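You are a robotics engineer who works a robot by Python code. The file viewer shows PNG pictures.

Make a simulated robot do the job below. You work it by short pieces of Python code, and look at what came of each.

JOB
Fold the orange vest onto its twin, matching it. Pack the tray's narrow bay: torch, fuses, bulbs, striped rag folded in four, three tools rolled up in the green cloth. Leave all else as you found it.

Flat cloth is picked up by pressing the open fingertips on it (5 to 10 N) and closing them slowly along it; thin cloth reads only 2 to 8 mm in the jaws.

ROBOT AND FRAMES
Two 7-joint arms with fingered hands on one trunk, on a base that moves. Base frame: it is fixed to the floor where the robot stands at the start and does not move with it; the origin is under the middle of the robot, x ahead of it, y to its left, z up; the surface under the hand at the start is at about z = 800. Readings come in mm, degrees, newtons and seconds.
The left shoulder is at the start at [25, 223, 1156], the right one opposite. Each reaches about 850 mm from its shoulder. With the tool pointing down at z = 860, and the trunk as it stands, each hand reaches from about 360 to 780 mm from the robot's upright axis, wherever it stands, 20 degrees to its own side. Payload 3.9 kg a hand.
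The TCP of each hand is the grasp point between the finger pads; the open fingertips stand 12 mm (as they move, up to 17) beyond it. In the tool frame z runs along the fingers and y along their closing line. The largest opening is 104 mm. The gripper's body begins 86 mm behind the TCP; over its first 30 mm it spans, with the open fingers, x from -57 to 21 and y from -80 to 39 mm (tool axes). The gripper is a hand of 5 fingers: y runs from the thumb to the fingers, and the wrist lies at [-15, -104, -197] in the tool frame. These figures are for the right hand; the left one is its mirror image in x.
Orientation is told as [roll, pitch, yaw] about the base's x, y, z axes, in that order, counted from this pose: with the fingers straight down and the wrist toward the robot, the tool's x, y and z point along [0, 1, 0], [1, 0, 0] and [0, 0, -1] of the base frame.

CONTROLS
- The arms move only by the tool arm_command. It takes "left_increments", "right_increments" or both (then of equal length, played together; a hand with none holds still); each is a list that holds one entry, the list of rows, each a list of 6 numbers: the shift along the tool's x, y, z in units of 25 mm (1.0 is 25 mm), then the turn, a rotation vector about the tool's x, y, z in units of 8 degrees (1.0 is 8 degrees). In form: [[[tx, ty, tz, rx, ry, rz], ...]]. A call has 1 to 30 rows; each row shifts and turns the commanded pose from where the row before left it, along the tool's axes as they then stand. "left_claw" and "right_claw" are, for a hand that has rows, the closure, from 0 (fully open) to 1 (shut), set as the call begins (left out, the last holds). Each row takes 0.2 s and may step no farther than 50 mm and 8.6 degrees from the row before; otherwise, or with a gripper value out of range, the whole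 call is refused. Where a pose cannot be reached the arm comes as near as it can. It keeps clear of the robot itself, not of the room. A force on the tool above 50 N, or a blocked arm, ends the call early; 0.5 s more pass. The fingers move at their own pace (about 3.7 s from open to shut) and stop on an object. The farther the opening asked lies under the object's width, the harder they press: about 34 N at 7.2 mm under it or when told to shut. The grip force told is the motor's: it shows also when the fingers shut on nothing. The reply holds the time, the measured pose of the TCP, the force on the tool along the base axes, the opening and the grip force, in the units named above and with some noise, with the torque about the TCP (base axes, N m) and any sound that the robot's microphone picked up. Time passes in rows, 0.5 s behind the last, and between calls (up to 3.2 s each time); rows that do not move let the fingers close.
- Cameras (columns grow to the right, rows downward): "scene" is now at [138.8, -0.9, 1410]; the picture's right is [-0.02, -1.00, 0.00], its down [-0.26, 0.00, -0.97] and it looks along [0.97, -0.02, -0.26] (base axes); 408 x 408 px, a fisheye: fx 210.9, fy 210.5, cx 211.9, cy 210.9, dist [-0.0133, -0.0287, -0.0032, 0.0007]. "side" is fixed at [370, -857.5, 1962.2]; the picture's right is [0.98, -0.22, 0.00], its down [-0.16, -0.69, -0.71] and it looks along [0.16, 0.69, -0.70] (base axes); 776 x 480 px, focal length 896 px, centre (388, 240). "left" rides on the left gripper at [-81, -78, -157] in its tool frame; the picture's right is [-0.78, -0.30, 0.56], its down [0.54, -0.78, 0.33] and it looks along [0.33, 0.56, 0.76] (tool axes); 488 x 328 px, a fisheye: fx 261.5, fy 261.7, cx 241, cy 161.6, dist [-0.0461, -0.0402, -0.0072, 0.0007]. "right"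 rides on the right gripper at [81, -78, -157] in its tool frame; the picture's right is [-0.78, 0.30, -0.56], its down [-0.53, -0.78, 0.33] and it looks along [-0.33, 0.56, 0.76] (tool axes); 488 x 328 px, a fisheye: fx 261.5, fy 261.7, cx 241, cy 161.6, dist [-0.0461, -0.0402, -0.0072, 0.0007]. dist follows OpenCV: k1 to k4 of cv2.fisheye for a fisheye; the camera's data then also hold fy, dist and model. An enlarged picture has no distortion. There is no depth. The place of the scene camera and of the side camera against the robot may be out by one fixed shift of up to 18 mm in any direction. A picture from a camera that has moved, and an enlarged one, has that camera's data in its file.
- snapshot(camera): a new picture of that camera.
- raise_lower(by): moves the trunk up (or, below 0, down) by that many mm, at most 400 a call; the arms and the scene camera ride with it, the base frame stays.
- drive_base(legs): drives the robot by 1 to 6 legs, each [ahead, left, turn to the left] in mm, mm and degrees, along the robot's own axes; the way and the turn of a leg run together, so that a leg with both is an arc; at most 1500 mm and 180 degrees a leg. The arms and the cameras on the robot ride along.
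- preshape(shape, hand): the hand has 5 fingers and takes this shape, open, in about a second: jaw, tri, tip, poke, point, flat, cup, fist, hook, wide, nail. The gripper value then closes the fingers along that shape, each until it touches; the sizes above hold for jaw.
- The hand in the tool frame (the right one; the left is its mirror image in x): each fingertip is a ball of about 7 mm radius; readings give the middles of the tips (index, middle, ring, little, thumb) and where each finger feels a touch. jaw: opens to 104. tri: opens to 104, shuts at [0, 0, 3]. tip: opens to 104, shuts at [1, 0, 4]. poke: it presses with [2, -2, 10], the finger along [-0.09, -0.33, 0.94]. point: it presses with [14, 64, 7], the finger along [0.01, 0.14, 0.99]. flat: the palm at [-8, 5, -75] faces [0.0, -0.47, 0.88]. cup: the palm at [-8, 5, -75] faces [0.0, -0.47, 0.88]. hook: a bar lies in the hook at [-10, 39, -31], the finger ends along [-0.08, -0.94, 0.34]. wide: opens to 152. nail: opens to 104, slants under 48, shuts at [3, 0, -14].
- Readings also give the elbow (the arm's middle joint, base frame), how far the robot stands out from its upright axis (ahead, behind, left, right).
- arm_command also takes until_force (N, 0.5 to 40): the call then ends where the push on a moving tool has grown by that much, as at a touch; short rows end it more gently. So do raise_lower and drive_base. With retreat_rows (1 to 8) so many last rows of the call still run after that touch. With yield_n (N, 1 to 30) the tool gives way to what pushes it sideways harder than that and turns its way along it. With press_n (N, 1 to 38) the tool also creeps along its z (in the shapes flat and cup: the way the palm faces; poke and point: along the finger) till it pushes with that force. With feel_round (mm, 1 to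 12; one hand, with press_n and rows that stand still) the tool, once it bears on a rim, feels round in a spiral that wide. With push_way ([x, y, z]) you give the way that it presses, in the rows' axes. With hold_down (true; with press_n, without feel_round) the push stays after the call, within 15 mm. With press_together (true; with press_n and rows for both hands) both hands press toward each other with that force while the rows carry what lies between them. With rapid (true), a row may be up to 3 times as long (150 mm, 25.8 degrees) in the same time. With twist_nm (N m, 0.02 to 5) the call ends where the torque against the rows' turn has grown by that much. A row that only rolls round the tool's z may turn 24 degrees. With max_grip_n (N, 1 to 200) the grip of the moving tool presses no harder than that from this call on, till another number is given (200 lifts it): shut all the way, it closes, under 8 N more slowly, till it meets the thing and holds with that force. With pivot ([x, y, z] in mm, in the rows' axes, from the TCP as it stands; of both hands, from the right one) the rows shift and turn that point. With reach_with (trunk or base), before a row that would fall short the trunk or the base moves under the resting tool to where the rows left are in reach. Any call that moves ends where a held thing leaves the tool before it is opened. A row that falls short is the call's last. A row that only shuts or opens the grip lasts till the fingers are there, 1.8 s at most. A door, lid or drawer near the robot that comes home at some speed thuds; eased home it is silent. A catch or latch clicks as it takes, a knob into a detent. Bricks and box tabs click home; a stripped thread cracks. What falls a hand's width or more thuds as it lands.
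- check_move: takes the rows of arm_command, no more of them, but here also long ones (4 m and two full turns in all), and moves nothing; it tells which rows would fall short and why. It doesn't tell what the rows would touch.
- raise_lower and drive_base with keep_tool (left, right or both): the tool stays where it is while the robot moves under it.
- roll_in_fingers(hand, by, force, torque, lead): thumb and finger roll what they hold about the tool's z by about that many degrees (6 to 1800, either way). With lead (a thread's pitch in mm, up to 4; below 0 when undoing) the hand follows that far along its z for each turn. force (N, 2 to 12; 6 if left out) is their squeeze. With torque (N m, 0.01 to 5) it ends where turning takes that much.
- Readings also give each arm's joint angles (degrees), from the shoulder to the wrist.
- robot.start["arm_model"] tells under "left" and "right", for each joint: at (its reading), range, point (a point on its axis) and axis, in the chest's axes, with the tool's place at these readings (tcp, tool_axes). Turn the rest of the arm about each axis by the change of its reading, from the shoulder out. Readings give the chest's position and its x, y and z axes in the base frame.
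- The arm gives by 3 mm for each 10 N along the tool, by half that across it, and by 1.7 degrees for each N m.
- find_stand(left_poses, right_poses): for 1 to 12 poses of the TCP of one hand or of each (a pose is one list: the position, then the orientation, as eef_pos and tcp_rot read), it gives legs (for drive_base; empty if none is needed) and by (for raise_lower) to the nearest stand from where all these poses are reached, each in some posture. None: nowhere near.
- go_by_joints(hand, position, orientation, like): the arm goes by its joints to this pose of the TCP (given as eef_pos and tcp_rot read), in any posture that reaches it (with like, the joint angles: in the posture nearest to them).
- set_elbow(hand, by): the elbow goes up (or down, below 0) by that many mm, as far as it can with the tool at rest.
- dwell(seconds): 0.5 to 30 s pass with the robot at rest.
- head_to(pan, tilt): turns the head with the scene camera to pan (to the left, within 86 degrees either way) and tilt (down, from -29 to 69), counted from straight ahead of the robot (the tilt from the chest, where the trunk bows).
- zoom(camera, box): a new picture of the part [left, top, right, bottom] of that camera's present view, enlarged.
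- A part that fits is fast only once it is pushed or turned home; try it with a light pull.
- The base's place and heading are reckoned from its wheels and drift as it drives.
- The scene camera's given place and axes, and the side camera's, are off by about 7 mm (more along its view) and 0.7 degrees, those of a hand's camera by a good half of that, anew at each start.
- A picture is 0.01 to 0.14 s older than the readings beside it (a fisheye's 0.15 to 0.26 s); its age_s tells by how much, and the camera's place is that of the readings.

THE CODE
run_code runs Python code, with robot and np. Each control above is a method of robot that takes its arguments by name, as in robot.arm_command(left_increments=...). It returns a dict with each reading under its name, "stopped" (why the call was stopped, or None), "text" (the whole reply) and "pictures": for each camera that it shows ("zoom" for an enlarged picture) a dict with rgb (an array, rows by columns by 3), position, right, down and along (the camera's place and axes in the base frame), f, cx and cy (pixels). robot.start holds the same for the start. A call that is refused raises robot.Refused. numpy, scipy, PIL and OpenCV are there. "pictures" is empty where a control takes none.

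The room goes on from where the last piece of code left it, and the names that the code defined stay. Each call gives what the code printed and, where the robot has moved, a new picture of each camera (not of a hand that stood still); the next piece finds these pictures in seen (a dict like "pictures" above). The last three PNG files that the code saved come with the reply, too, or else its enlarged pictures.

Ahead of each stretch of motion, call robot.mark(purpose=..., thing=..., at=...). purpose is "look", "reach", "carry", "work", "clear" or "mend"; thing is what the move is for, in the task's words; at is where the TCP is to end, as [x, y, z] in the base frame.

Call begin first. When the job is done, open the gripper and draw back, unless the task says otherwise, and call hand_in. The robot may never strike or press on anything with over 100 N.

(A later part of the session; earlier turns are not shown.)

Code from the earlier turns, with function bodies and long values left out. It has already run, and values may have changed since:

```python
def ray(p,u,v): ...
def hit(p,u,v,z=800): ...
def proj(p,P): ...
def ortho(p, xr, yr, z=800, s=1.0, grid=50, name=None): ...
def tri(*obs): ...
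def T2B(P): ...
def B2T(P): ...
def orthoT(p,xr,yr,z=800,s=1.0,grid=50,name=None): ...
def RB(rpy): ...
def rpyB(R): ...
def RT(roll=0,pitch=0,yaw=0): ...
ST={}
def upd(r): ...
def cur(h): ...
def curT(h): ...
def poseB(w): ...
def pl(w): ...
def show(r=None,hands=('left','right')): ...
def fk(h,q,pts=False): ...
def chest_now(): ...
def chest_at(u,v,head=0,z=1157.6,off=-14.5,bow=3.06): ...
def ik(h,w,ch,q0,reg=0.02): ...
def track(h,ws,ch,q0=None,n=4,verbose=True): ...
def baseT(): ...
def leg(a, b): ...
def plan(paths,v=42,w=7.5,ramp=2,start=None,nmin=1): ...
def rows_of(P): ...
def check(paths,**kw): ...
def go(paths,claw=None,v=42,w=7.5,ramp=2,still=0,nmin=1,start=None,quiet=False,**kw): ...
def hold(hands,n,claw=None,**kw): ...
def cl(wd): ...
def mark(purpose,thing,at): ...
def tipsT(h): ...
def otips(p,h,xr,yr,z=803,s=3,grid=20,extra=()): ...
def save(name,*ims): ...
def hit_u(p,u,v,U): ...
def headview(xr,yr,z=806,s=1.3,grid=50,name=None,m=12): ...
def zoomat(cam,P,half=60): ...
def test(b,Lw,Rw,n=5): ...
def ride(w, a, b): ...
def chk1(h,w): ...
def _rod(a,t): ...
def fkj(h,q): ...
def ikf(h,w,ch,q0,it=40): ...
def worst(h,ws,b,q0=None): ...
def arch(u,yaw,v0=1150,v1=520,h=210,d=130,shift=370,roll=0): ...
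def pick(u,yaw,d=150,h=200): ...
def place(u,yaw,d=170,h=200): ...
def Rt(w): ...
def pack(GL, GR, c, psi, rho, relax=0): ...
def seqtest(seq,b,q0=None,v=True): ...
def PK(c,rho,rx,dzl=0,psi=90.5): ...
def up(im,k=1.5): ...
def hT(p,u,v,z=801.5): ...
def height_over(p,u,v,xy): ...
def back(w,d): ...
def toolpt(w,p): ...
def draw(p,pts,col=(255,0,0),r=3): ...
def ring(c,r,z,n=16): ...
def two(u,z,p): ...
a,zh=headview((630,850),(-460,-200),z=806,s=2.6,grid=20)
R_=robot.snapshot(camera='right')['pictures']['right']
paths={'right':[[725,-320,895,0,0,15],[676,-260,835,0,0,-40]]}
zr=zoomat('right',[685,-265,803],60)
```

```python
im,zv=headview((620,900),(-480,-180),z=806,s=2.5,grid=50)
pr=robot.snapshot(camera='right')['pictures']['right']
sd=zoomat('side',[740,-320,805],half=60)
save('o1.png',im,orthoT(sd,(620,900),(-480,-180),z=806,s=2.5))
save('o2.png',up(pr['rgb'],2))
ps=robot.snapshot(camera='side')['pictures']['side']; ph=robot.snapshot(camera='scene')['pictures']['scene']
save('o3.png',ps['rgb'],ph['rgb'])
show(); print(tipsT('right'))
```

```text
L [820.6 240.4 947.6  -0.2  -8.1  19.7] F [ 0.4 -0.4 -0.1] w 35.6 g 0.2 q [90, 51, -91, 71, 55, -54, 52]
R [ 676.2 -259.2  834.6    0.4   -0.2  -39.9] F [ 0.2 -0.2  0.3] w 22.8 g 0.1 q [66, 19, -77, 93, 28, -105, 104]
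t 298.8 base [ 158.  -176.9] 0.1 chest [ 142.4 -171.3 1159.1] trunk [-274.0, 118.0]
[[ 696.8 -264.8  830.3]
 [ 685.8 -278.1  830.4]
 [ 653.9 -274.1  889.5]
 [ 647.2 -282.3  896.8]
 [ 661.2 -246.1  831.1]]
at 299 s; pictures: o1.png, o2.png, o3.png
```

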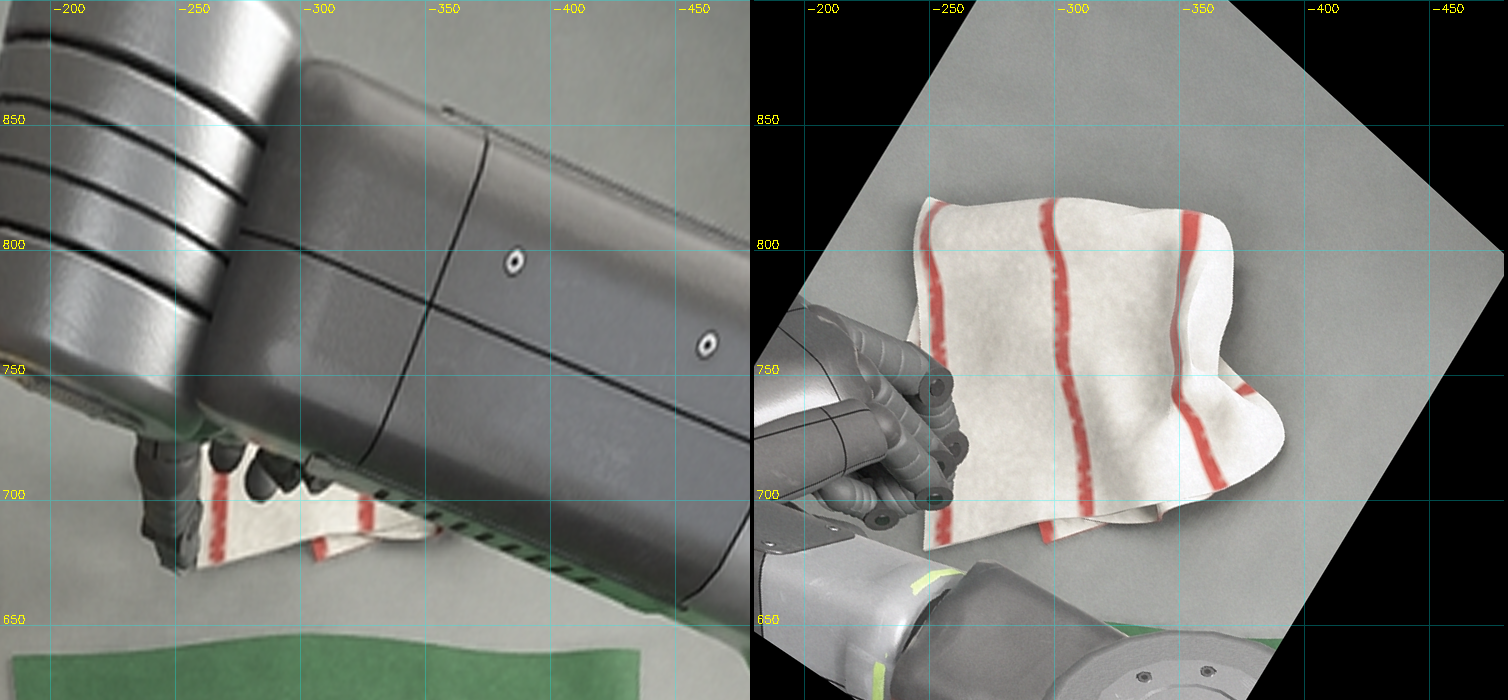

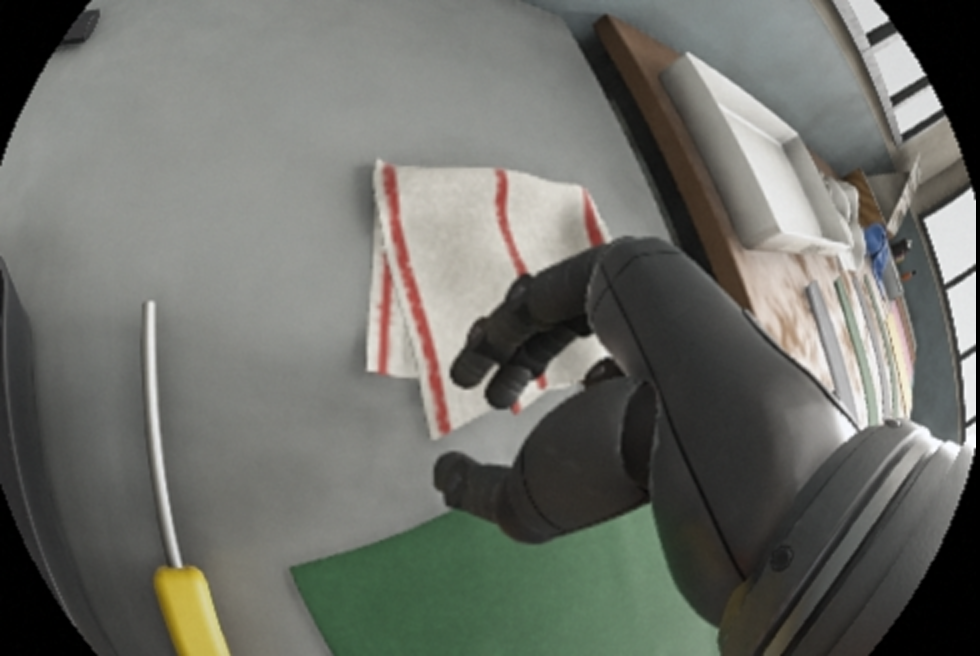

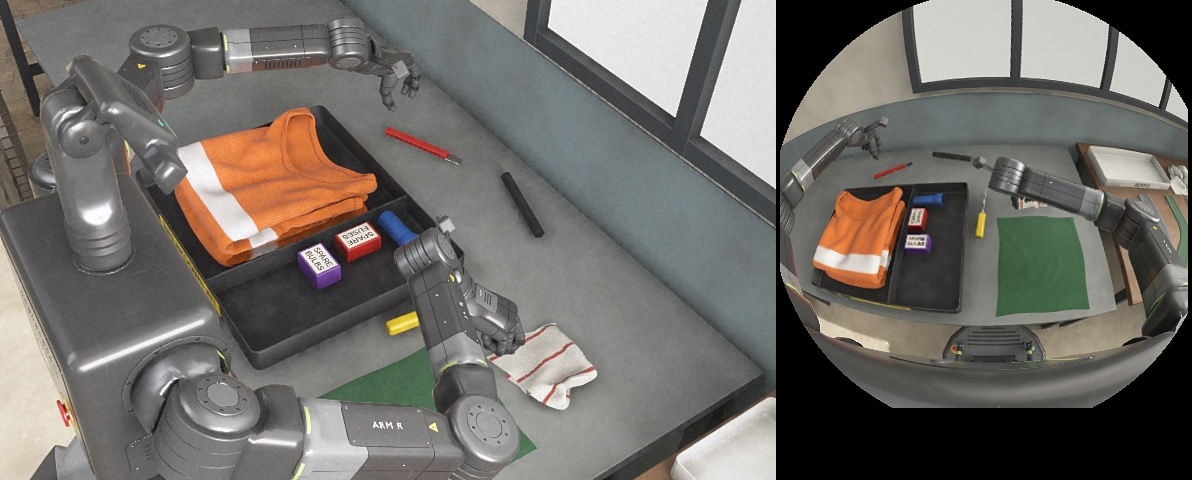

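```python
mark('mend','striped rag',[673,-258,813])
r=go({'right':[[672.5,-258,822,0,0,-40]]},v=8,ramp=0)
r=hold(['right'],6,press_n=7)
print(tipsT('right'))
pr=robot.snapshot(camera='right')['pictures']['right']
save('o1.png',otips(pr,'right',(630,780),(-330,-190),z=803,s=4),up(pr['rgb'],1.5))
```

```text
R [ 672.8 -257.6  822.    -0.1    0.2  -39.9] F [ 0.2 -0.2  0.3] w 22.8 g 0.1 q [65, 19, -78, 92, 28, -105, 104]
t 299.7 base [ 158.  -176.9] 0.1 chest [ 142.4 -171.3 1159.1] trunk [-274.0, 118.0]
R [ 673.6 -258.4  812.8    0.2   -0.2  -40. ] F [-0.6 -0.6  7.5] w 24.4 g 0.1 q [64, 19, -78, 92, 27, -103, 104]
t 301.3 base [ 158.  -176.9] 0.1 chest [ 141.5 -171.4 1159.2] trunk [-274.0, 118.0]
[[ 693.4 -264.2  810.3]
 [ 683.2 -277.4  808.6]
 [ 651.4 -273.2  867.8]
 [ 644.7 -281.3  875.1]
 [ 658.6 -245.3  809.3]]
at 301 s; pictures: scene, right, side, o1.png
```

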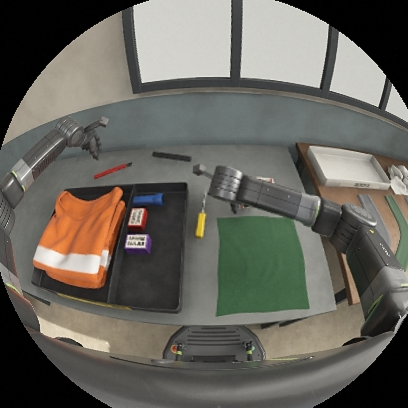

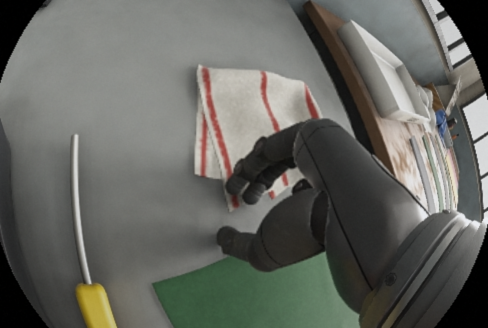

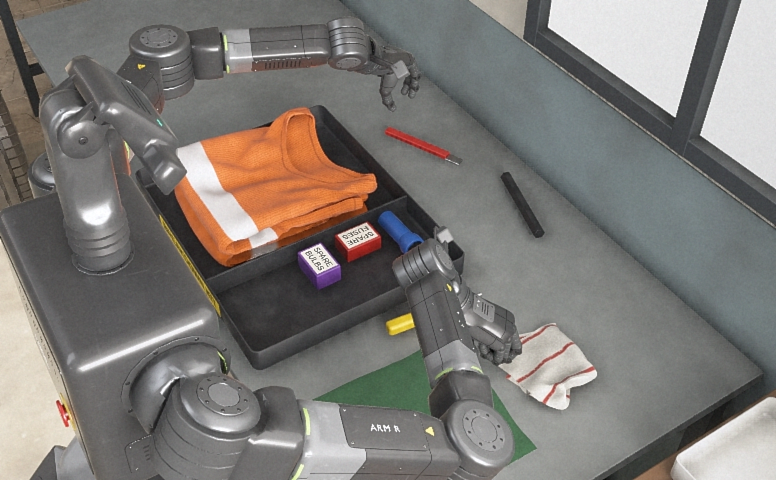

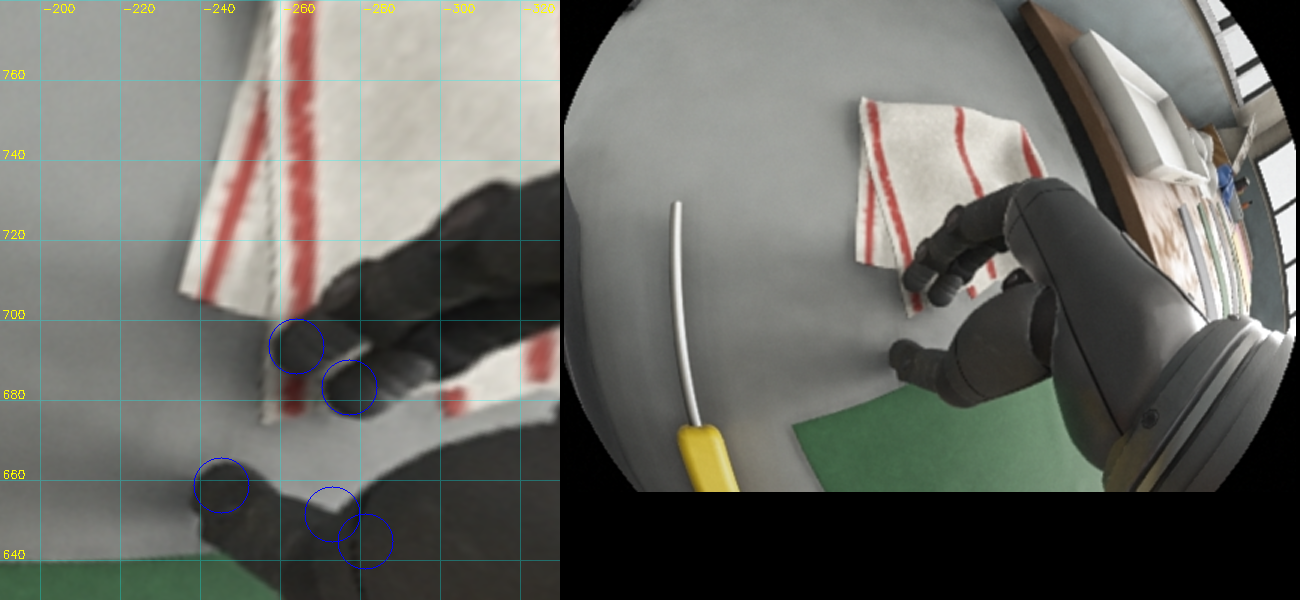

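```python
r=hold(['right'],7,claw={'right':1},press_n=7)
pr=robot.snapshot(camera='right')['pictures']['right']
save('o1.png',otips(pr,'right',(630,780),(-330,-190),z=803,s=4),up(pr['rgb'],1.5))
print(r['text'])
```

```text
R [ 673.  -257.4  812.5    0.2    0.   -39.9] F [ 0.3 -0.7  6.1] w 0.0 g 24.5 q [64, 18, -78, 92, 27, -103, 104]
t 304.2 base [ 158.  -176.9] 0.1 chest [ 141.5 -171.4 1159.1] trunk [-274.0, 118.0]
t: 304.2
left_eef_pos: [701.7, 488.3, 947.6]
left_tcp_rot: [-0.2, -8.1, 38.2]
left_wrist_force: [0.8, -0.2, 0.0]
left_mean force: [0.6, -0.33, -0.03]
left_moment: [0.03, 0.11, 0.04]
left_gripper_width: 35.6
left_grip_force: 0.1
left_shape: tri
left_fingertips: [[-9.3, 23.2, 3.8], [9.2, 23.9, 4.1], [25.1, -6.8, -54.5], [36.9, -8.0, -62.2], [0.0, -25.8, 3.0]]
left_joint angles: [90.2, 51.2, -90.6, 71.2, 55.5, -54.2, 51.7]
left_elbow: [286.0, 405.0, 1147.0]
right_eef_pos: [719.9, -30.5, 812.5]
right_tcp_rot: [0.2, 0.0, -21.4]
right_wrist_force: [0.5, -0.6, 6.1]
right_mean force: [-0.18, -0.56, 6.67]
right_moment: [0.04, 0.02, -0.01]
right_gripper_width: 0.0
right_grip_force: 24.5
right_shape: tri
right_fingertips: [[9.7, -0.5, 3.3], [-9.4, -1.0, 2.8], [-25.0, -4.2, -65.2], [-36.7, -5.6, -71.0], [0.0, -0.8, 2.9]]
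right_joint angles: [63.7, 18.5, -77.8, 91.5, 26.6, -103.4, 104.4]
right_elbow: [588.0, -310.0, 1006.0]
right joints allow a turn about the tool's z of: [90.0, -210.0]
trunk travel left (down, up): [-274.0, 118.0]
robot x, y, heading: [206.0, -117.6, 18.6]
stands out: [720.0, 380.0, 530.0, 380.0]
chest position: [188.6, -117.6, 1159.1]
chest axes: [[0.9465, 0.3185, -0.0524], [-0.319, 0.9477, -0.0014], [0.0492, 0.018, 0.9986]]
head pan, tilt: [0.1, 50.1]
at 304 s; pictures: scene, right, side, o1.png
```

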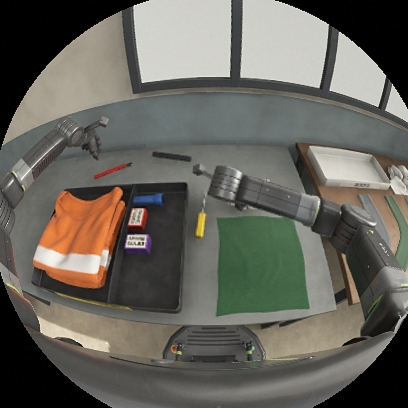

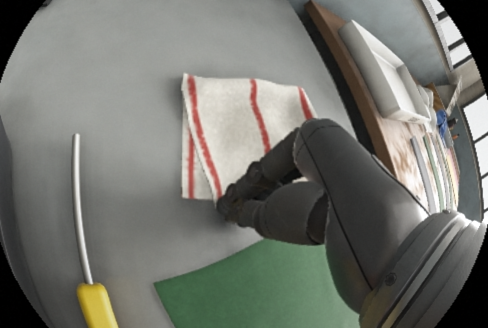

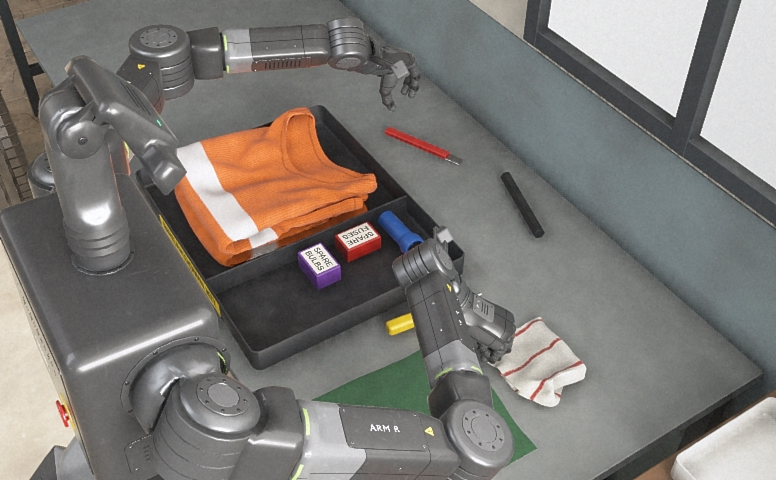

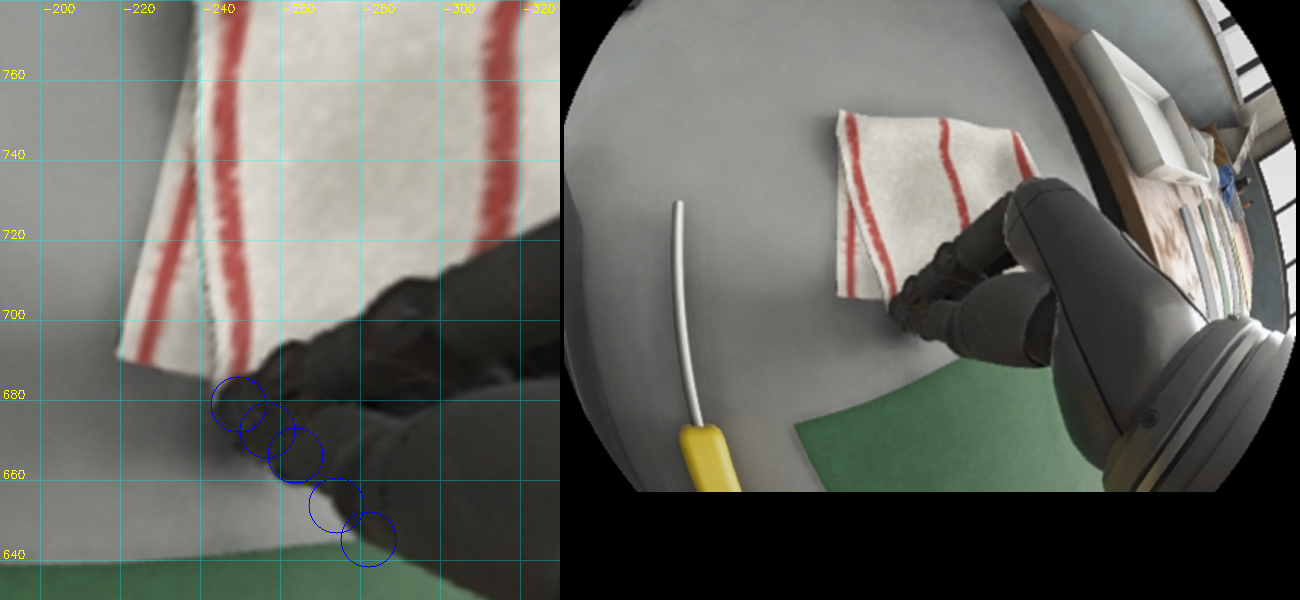

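```python
r=go({'right':[[678,-262,875,0,-3,-36]]},v=20,ramp=1)
pr=robot.snapshot(camera='right')['pictures']['right']
sd=zoomat('side',[700,-290,840],half=70)
save('o1.png',up(pr['rgb'],1.5),sd['rgb'])
```

```text
R [ 678.1 -262.6  871.7   -0.3   -2.9  -36.5] F [-0.1 -0.2  0.4] w 0.0 g 2.7 q [68, 20, -76, 97, 28, -108, 100]
t 305.6 base [ 158.  -176.9] 0.1 chest [ 142.4 -171.3 1159.1] trunk [-274.0, 117.0]
at 306 s; pictures: scene, right, side, o1.png
```

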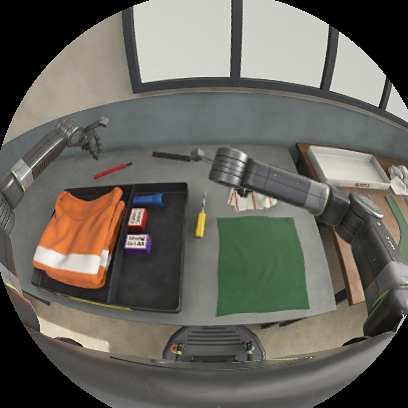

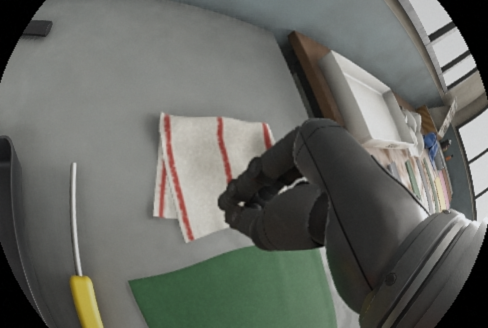

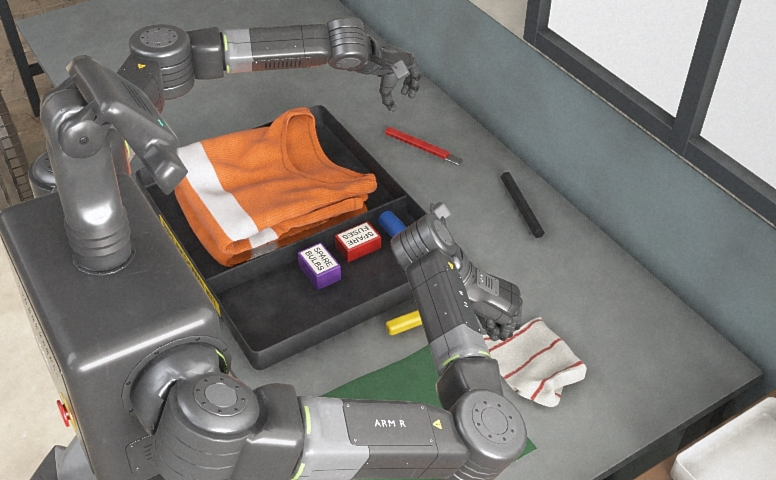

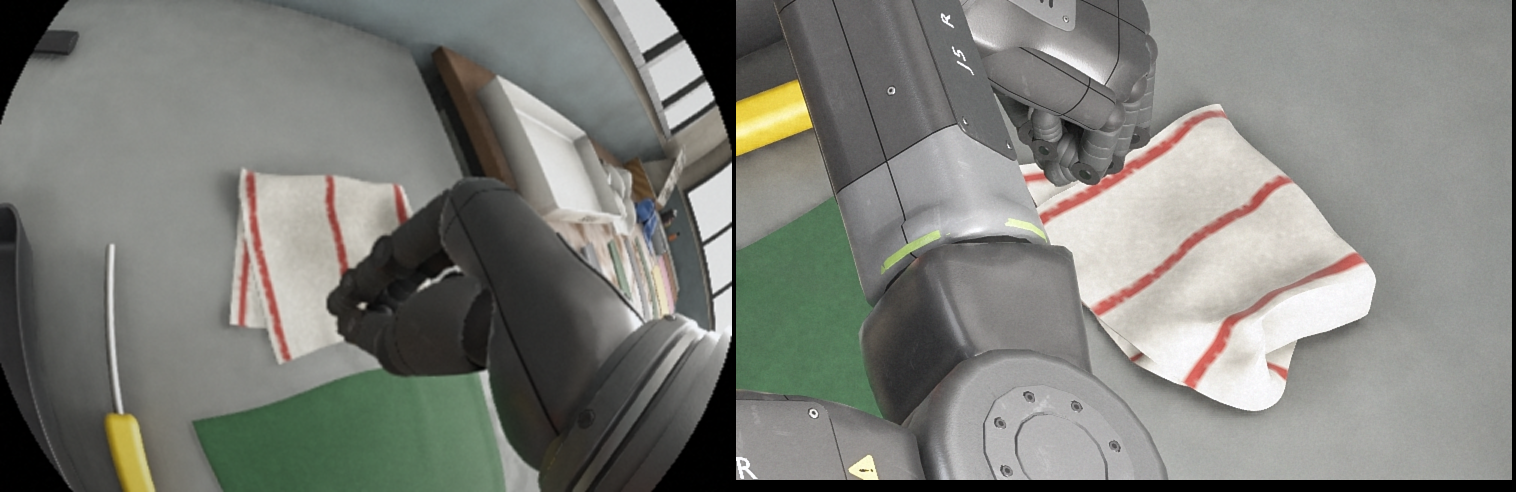

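```python
im,zv=headview((620,830),(-410,-190),z=803,s=3.4,grid=20)
pr=robot.snapshot(camera='right')['pictures']['right']
zr=zoomat('right',[700,-280,803],half=80)
save('o1.png',im,orthoT(zr,(620,830),(-410,-190),z=803,s=3.4,grid=20))
save('o2.png',zr['rgb'])
```

```text
at 306 s; pictures: o1.png, o2.png
```

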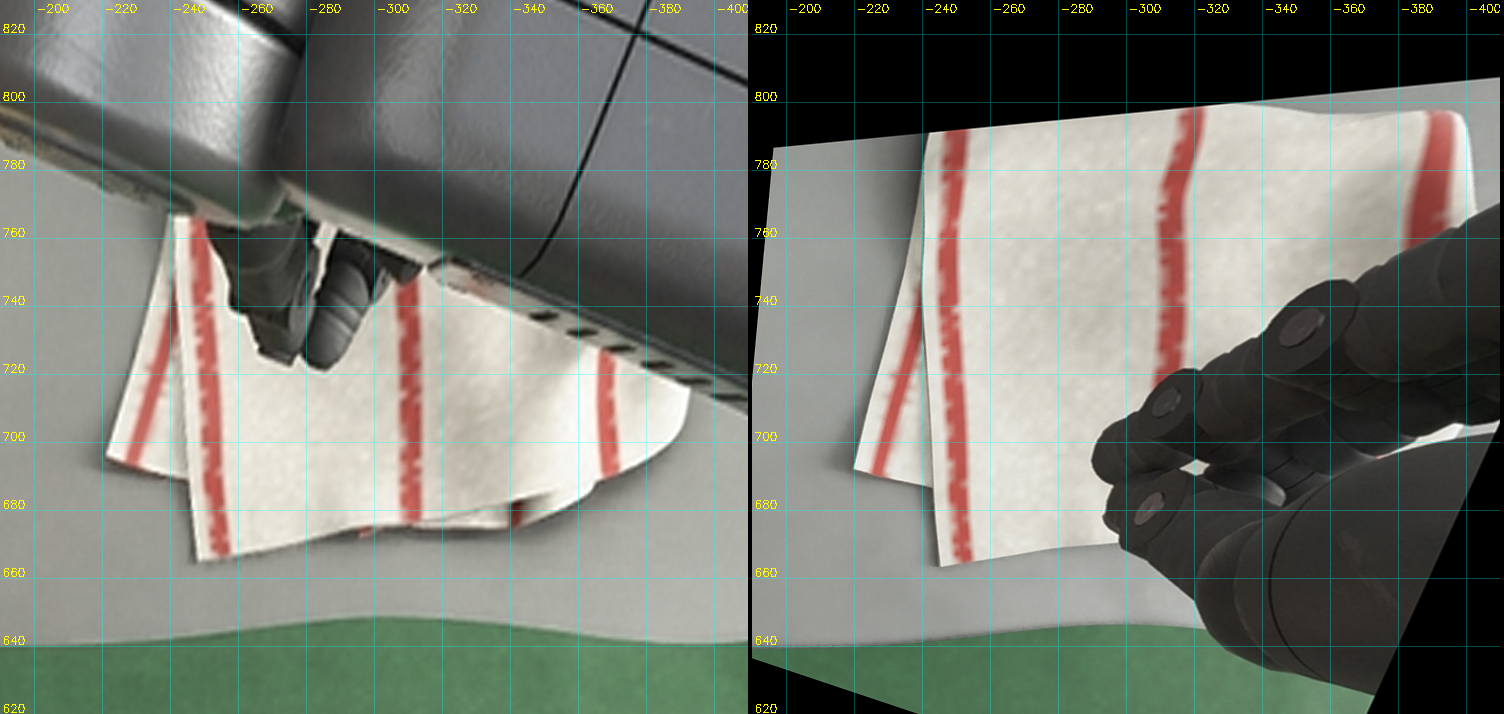

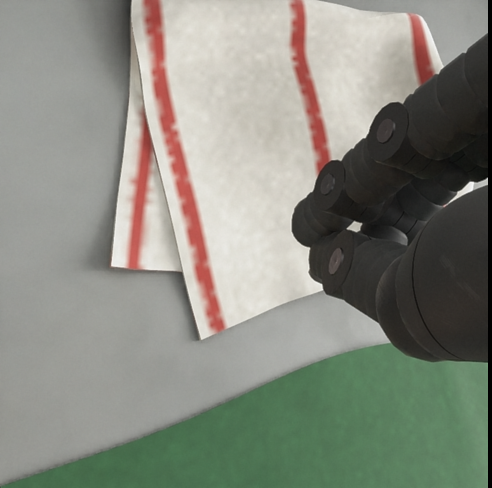

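```python
mark('mend','striped rag',[678,-263,813])
r=go({'right':[[678,-263,840,0,-4,-50],[677.5,-263,823,0,-4,-52]]},claw={'right':cl(19)},v=14,ramp=1,still=1)
print(tipsT('right'))
pr=robot.snapshot(camera='right')['pictures']['right']
save('o1.png',otips(pr,'right',(630,760),(-330,-200),z=803,s=4),up(pr['rgb'],1.5))
```

```text
R [ 677.2 -262.8  823.    -0.1   -4.1  -51.6] F [0.  0.  0.1] w 20.0 g 0.1 q [64, 14, -77, 87, 24, -112, 112]
t 307.4 base [ 158.  -176.9] 0.1 chest [ 142.4 -171.2 1159. ] trunk [-274.0, 117.0]
[[ 695.3 -271.   819.4]
 [ 680.8 -282.5  820.9]
 [ 650.5 -269.6  877.5]
 [ 641.1 -275.4  884.2]
 [ 666.  -249.3  819.6]]
at 307 s; pictures: scene, right, side, o1.png
```

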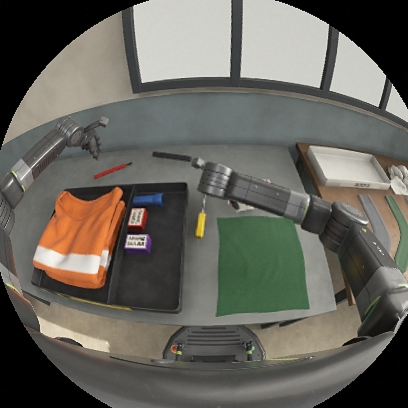

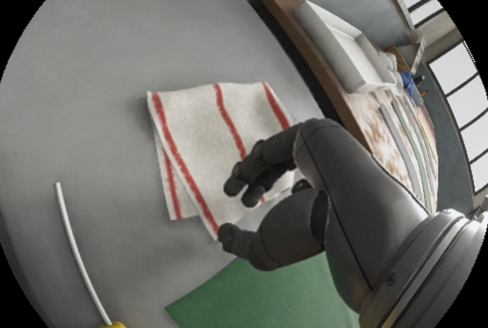

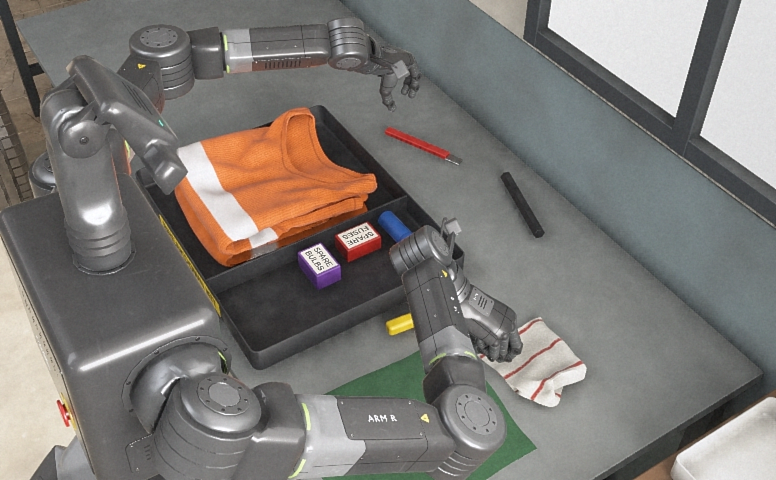

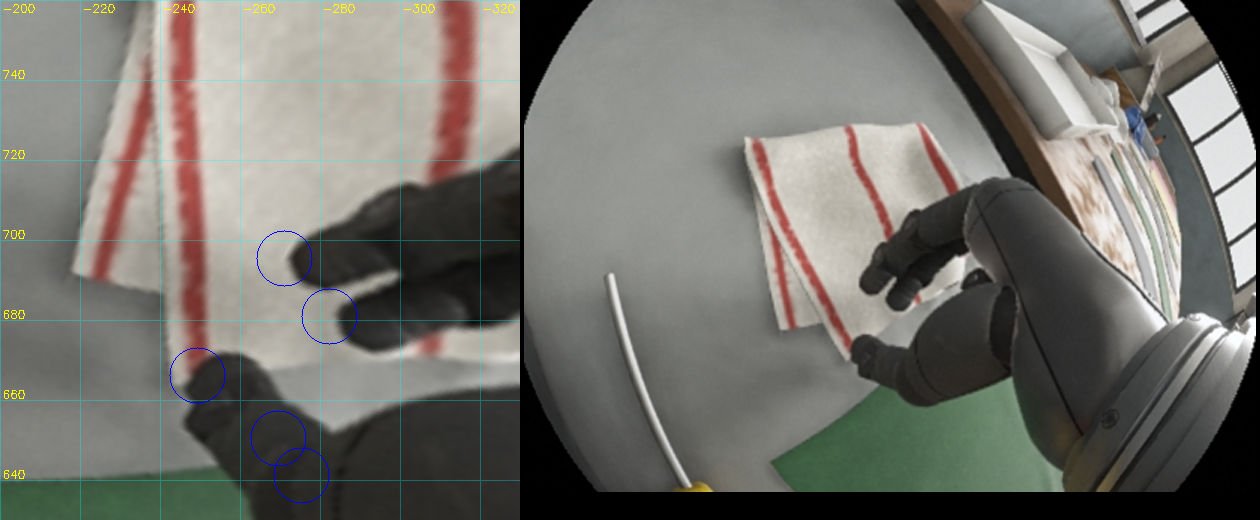

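```python
r=hold(['right'],6,press_n=7); print(tipsT('right')); print([l for l in r['text'].split('\n') if 'touch' in l])
r=hold(['right'],7,claw={'right':1},press_n=7); print(tipsT('right')); print([l for l in r['text'].split('\n') if 'touch' in l])
pr=robot.snapshot(camera='right')['pictures']['right']
zr=zoomat('right',[680,-265,808],half=50)
save('o1.png',zr['rgb'],up(pr['rgb'],1.5))
```

```text
R [ 677.5 -262.4  814.1    0.1   -4.   -51.5] F [-0.9  0.8  8.9] w 18.6 g 0.1 q [63, 14, -77, 86, 23, -111, 112]
t 308.9 base [ 158.  -176.9] 0.1 chest [ 141.3 -170.9 1159.1] trunk [-274.0, 117.0]
[[ 695.4 -270.3  811.6]
 [ 681.2 -282.1  811.9]
 [ 650.7 -269.6  868.5]
 [ 641.3 -275.4  875.2]
 [ 666.9 -248.9  810.1]]
[]
R [ 678.3 -263.7  812.7    0.1   -4.3  -51.6] F [-0.6 -0.9  6.5] w 0.0 g 24.7 q [63, 14, -77, 86, 23, -111, 112]
t 311.9 base [ 158.  -176.9] 0.1 chest [ 141.5 -171.2 1159. ] trunk [-274.0, 117.0]
[[ 686.7 -258.7  809.1]
 [ 671.2 -269.5  809. ]
 [ 653.1 -271.3  877.5]
 [ 642.5 -278.   881.9]
 [ 679.7 -265.1  811. ]]
[]
at 312 s; pictures: scene, right, side, o1.png
```

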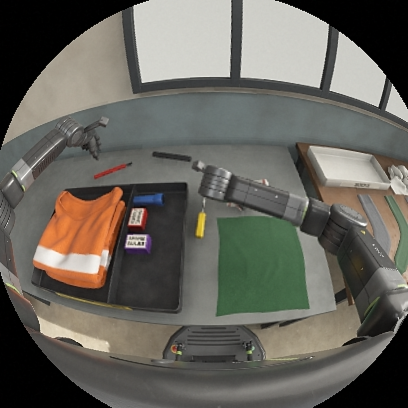

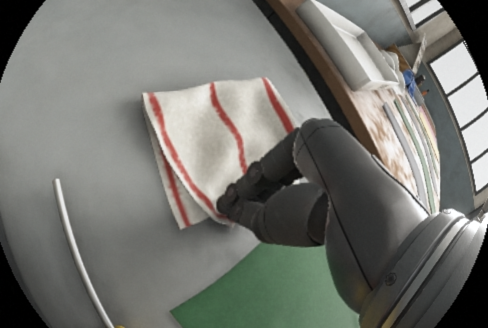

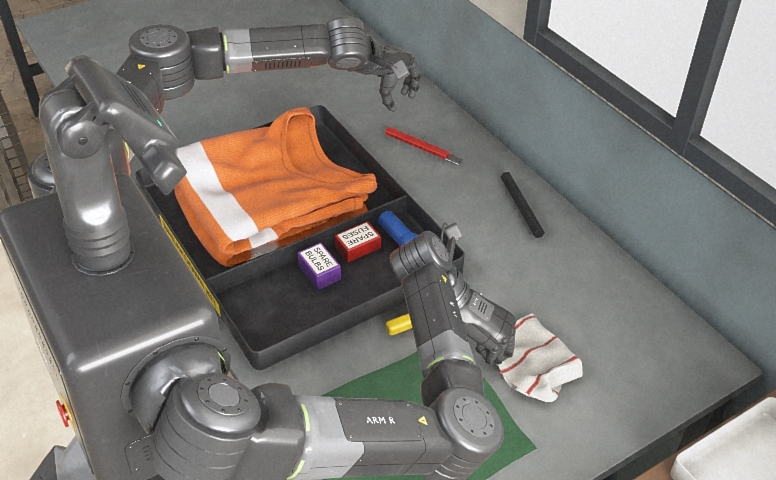

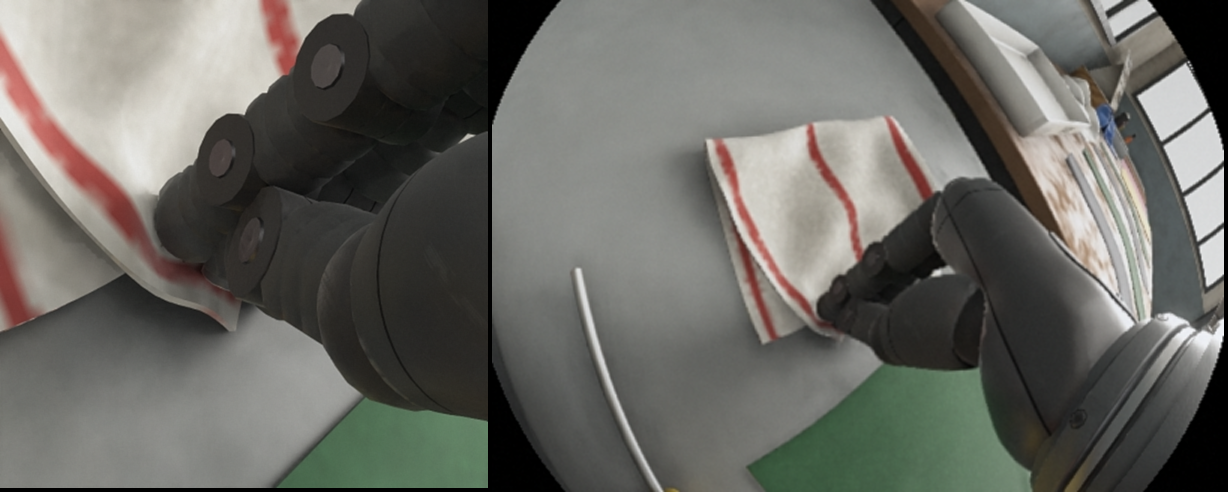

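```python
r=go({'right':[[686,-268,860,0,-5,-46]]},v=14,ramp=1)
pr=robot.snapshot(camera='right')['pictures']['right']
sd=zoomat('side',[700,-290,840],half=70)
save('o1.png',up(pr['rgb'],1.5),sd['rgb']); print(ST['right_fingertips'])
```

```text
R [ 685.6 -268.7  856.4   -0.    -4.5  -46.1] F [ 0.1 -0.1  0.2] w 0.0 g 2.9 q [67, 17, -75, 91, 25, -112, 106]
t 313.4 base [ 158.  -176.9] 0.1 chest [ 142.5 -171.4 1159. ] trunk [-274.0, 118.0]
[[9.9, 3.8, 3.5], [-9.7, 0.8, 2.7], [-25.2, -4.6, -61.1], [-35.7, -7.4, -68.7], [0.1, 1.1, 0.3]]
at 313 s; pictures: scene, right, side, o1.png
```

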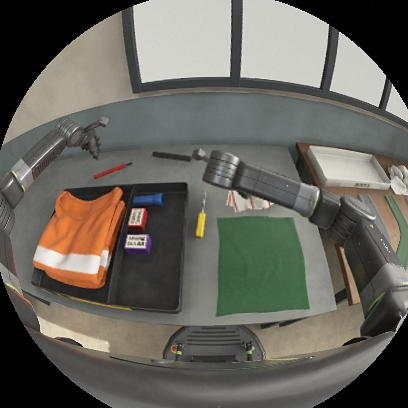

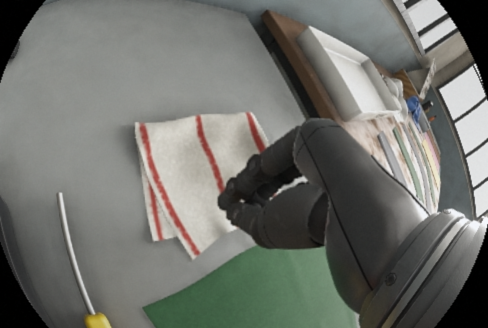

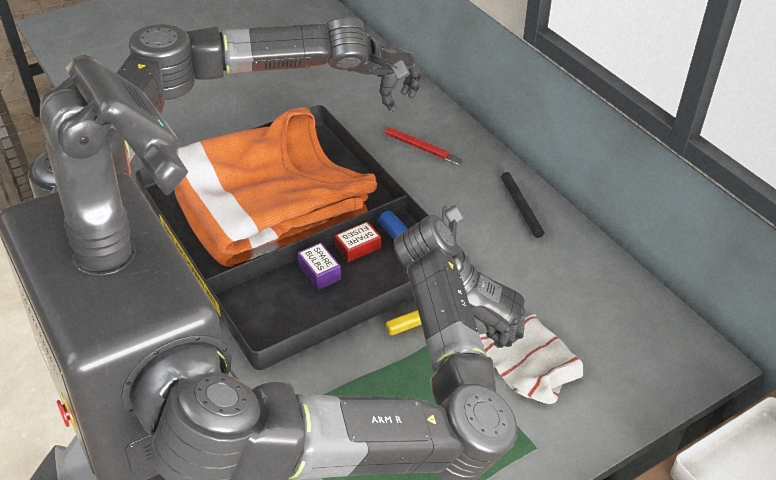

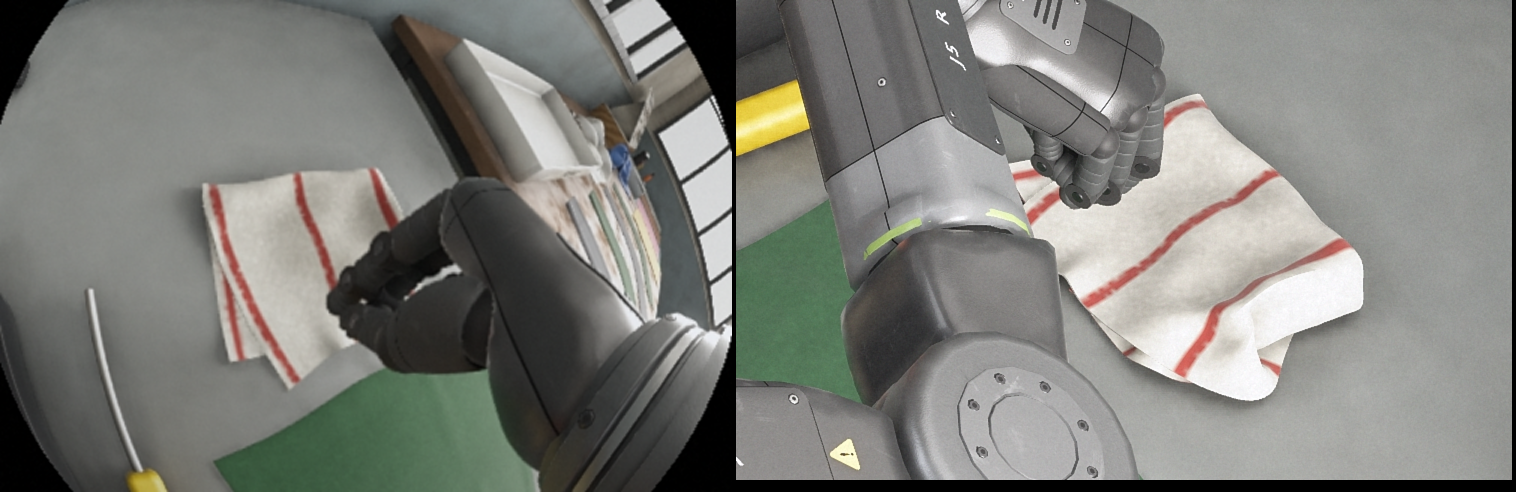

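```python
im,zv=headview((620,830),(-410,-190),z=803,s=3.4,grid=20)
zr=zoomat('right',[700,-280,803],half=90)
save('o1.png',im,orthoT(zr,(620,830),(-410,-190),z=803,s=3.4,grid=20))
sd=zoomat('side',[730,-310,805],half=45)
save('o2.png',zr['rgb'],sd['rgb'])
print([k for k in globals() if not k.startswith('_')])
```

```text
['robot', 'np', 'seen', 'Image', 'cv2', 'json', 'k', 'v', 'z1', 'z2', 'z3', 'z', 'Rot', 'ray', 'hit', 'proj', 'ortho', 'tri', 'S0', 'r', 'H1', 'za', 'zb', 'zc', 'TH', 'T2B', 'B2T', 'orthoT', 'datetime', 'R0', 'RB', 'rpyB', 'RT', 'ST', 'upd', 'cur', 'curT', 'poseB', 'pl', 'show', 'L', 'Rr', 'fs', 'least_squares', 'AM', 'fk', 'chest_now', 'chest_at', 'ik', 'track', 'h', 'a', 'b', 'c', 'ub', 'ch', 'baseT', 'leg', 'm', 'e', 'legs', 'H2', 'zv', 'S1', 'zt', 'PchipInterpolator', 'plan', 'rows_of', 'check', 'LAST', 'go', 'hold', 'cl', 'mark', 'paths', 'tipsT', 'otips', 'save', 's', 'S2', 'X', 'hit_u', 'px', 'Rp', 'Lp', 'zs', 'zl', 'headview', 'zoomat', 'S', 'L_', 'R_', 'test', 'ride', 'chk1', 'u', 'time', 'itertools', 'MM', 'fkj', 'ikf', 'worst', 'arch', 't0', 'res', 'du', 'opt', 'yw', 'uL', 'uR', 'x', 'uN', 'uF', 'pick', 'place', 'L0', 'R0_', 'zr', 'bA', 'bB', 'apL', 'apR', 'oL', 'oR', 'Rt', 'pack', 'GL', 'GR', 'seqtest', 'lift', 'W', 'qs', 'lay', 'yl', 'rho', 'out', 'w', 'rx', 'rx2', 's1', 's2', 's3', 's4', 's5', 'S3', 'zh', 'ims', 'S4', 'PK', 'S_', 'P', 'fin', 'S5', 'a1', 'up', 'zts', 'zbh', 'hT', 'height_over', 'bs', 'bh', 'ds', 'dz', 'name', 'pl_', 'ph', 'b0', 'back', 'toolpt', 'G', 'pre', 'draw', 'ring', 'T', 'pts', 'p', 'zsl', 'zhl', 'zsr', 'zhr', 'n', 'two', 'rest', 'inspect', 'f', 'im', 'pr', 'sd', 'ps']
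at 313 s; pictures: o1.png, o2.png
```

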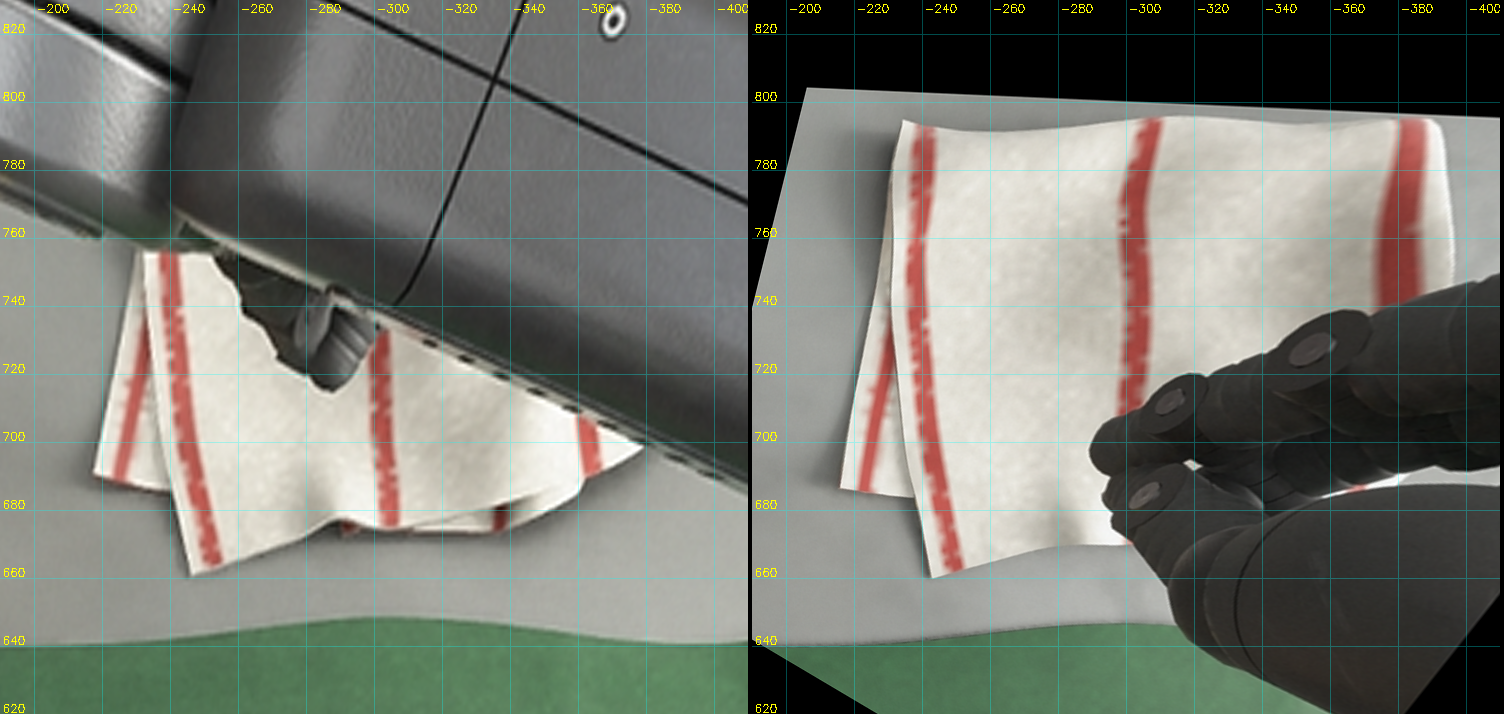

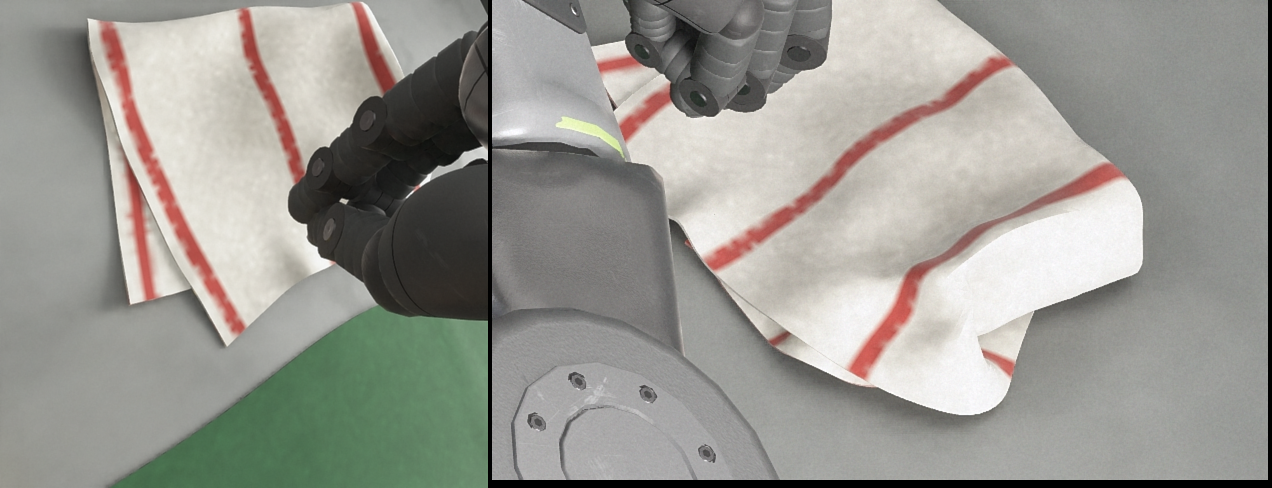

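```python
d=np.array([np.cos(np.radians(-68)),np.sin(np.radians(-68))]); th_=np.array([666,-247.5]); c=th_+27.5*d; print(c)
W=[[c[0]+1,c[1],842,0,-5,-64],[c[0],c[1],824,0,-4,-68]]
check({'right':W})
mark('mend','striped rag',[c[0],c[1],813])
r=go({'right':W},claw={'right':cl(39)},v=14,w=5,ramp=1,still=1)
print(tipsT('right'))
pr=robot.snapshot(camera='right')['pictures']['right']
save('o1.png',otips(pr,'right',(630,760),(-330,-200),z=803,s=4),up(pr['rgb'],1.5))
```

```text
[ 676.3 -273. ]
5 rows; every row is in reach
right fingertips at the last pose, as now bent (base frame): [[738.0, -41.0, 820.0], [721.0, -51.0, 821.0], [703.0, -53.0, 885.0], [693.0, -58.0, 891.0], [728.0, -44.0, 823.0]]
R [ 676.4 -272.6  824.5    0.    -4.2  -68. ] F [ 0.2 -0.1  0.3] w 37.7 g 0.0 q [75, 12, -90, 79, 44, -113, 132]
t 315.2 base [ 158.  -176.9] 0.1 chest [ 142.3 -171.2 1159.8] trunk [-274.0, 118.0]
[[ 694.4 -294.9  822.5]
 [ 678.8 -300.   822.2]
 [ 649.2 -270.9  879. ]
 [ 638.1 -274.   885.2]
 [ 665.8 -247.1  820.5]]
at 315 s; pictures: scene, right, side, o1.png
```

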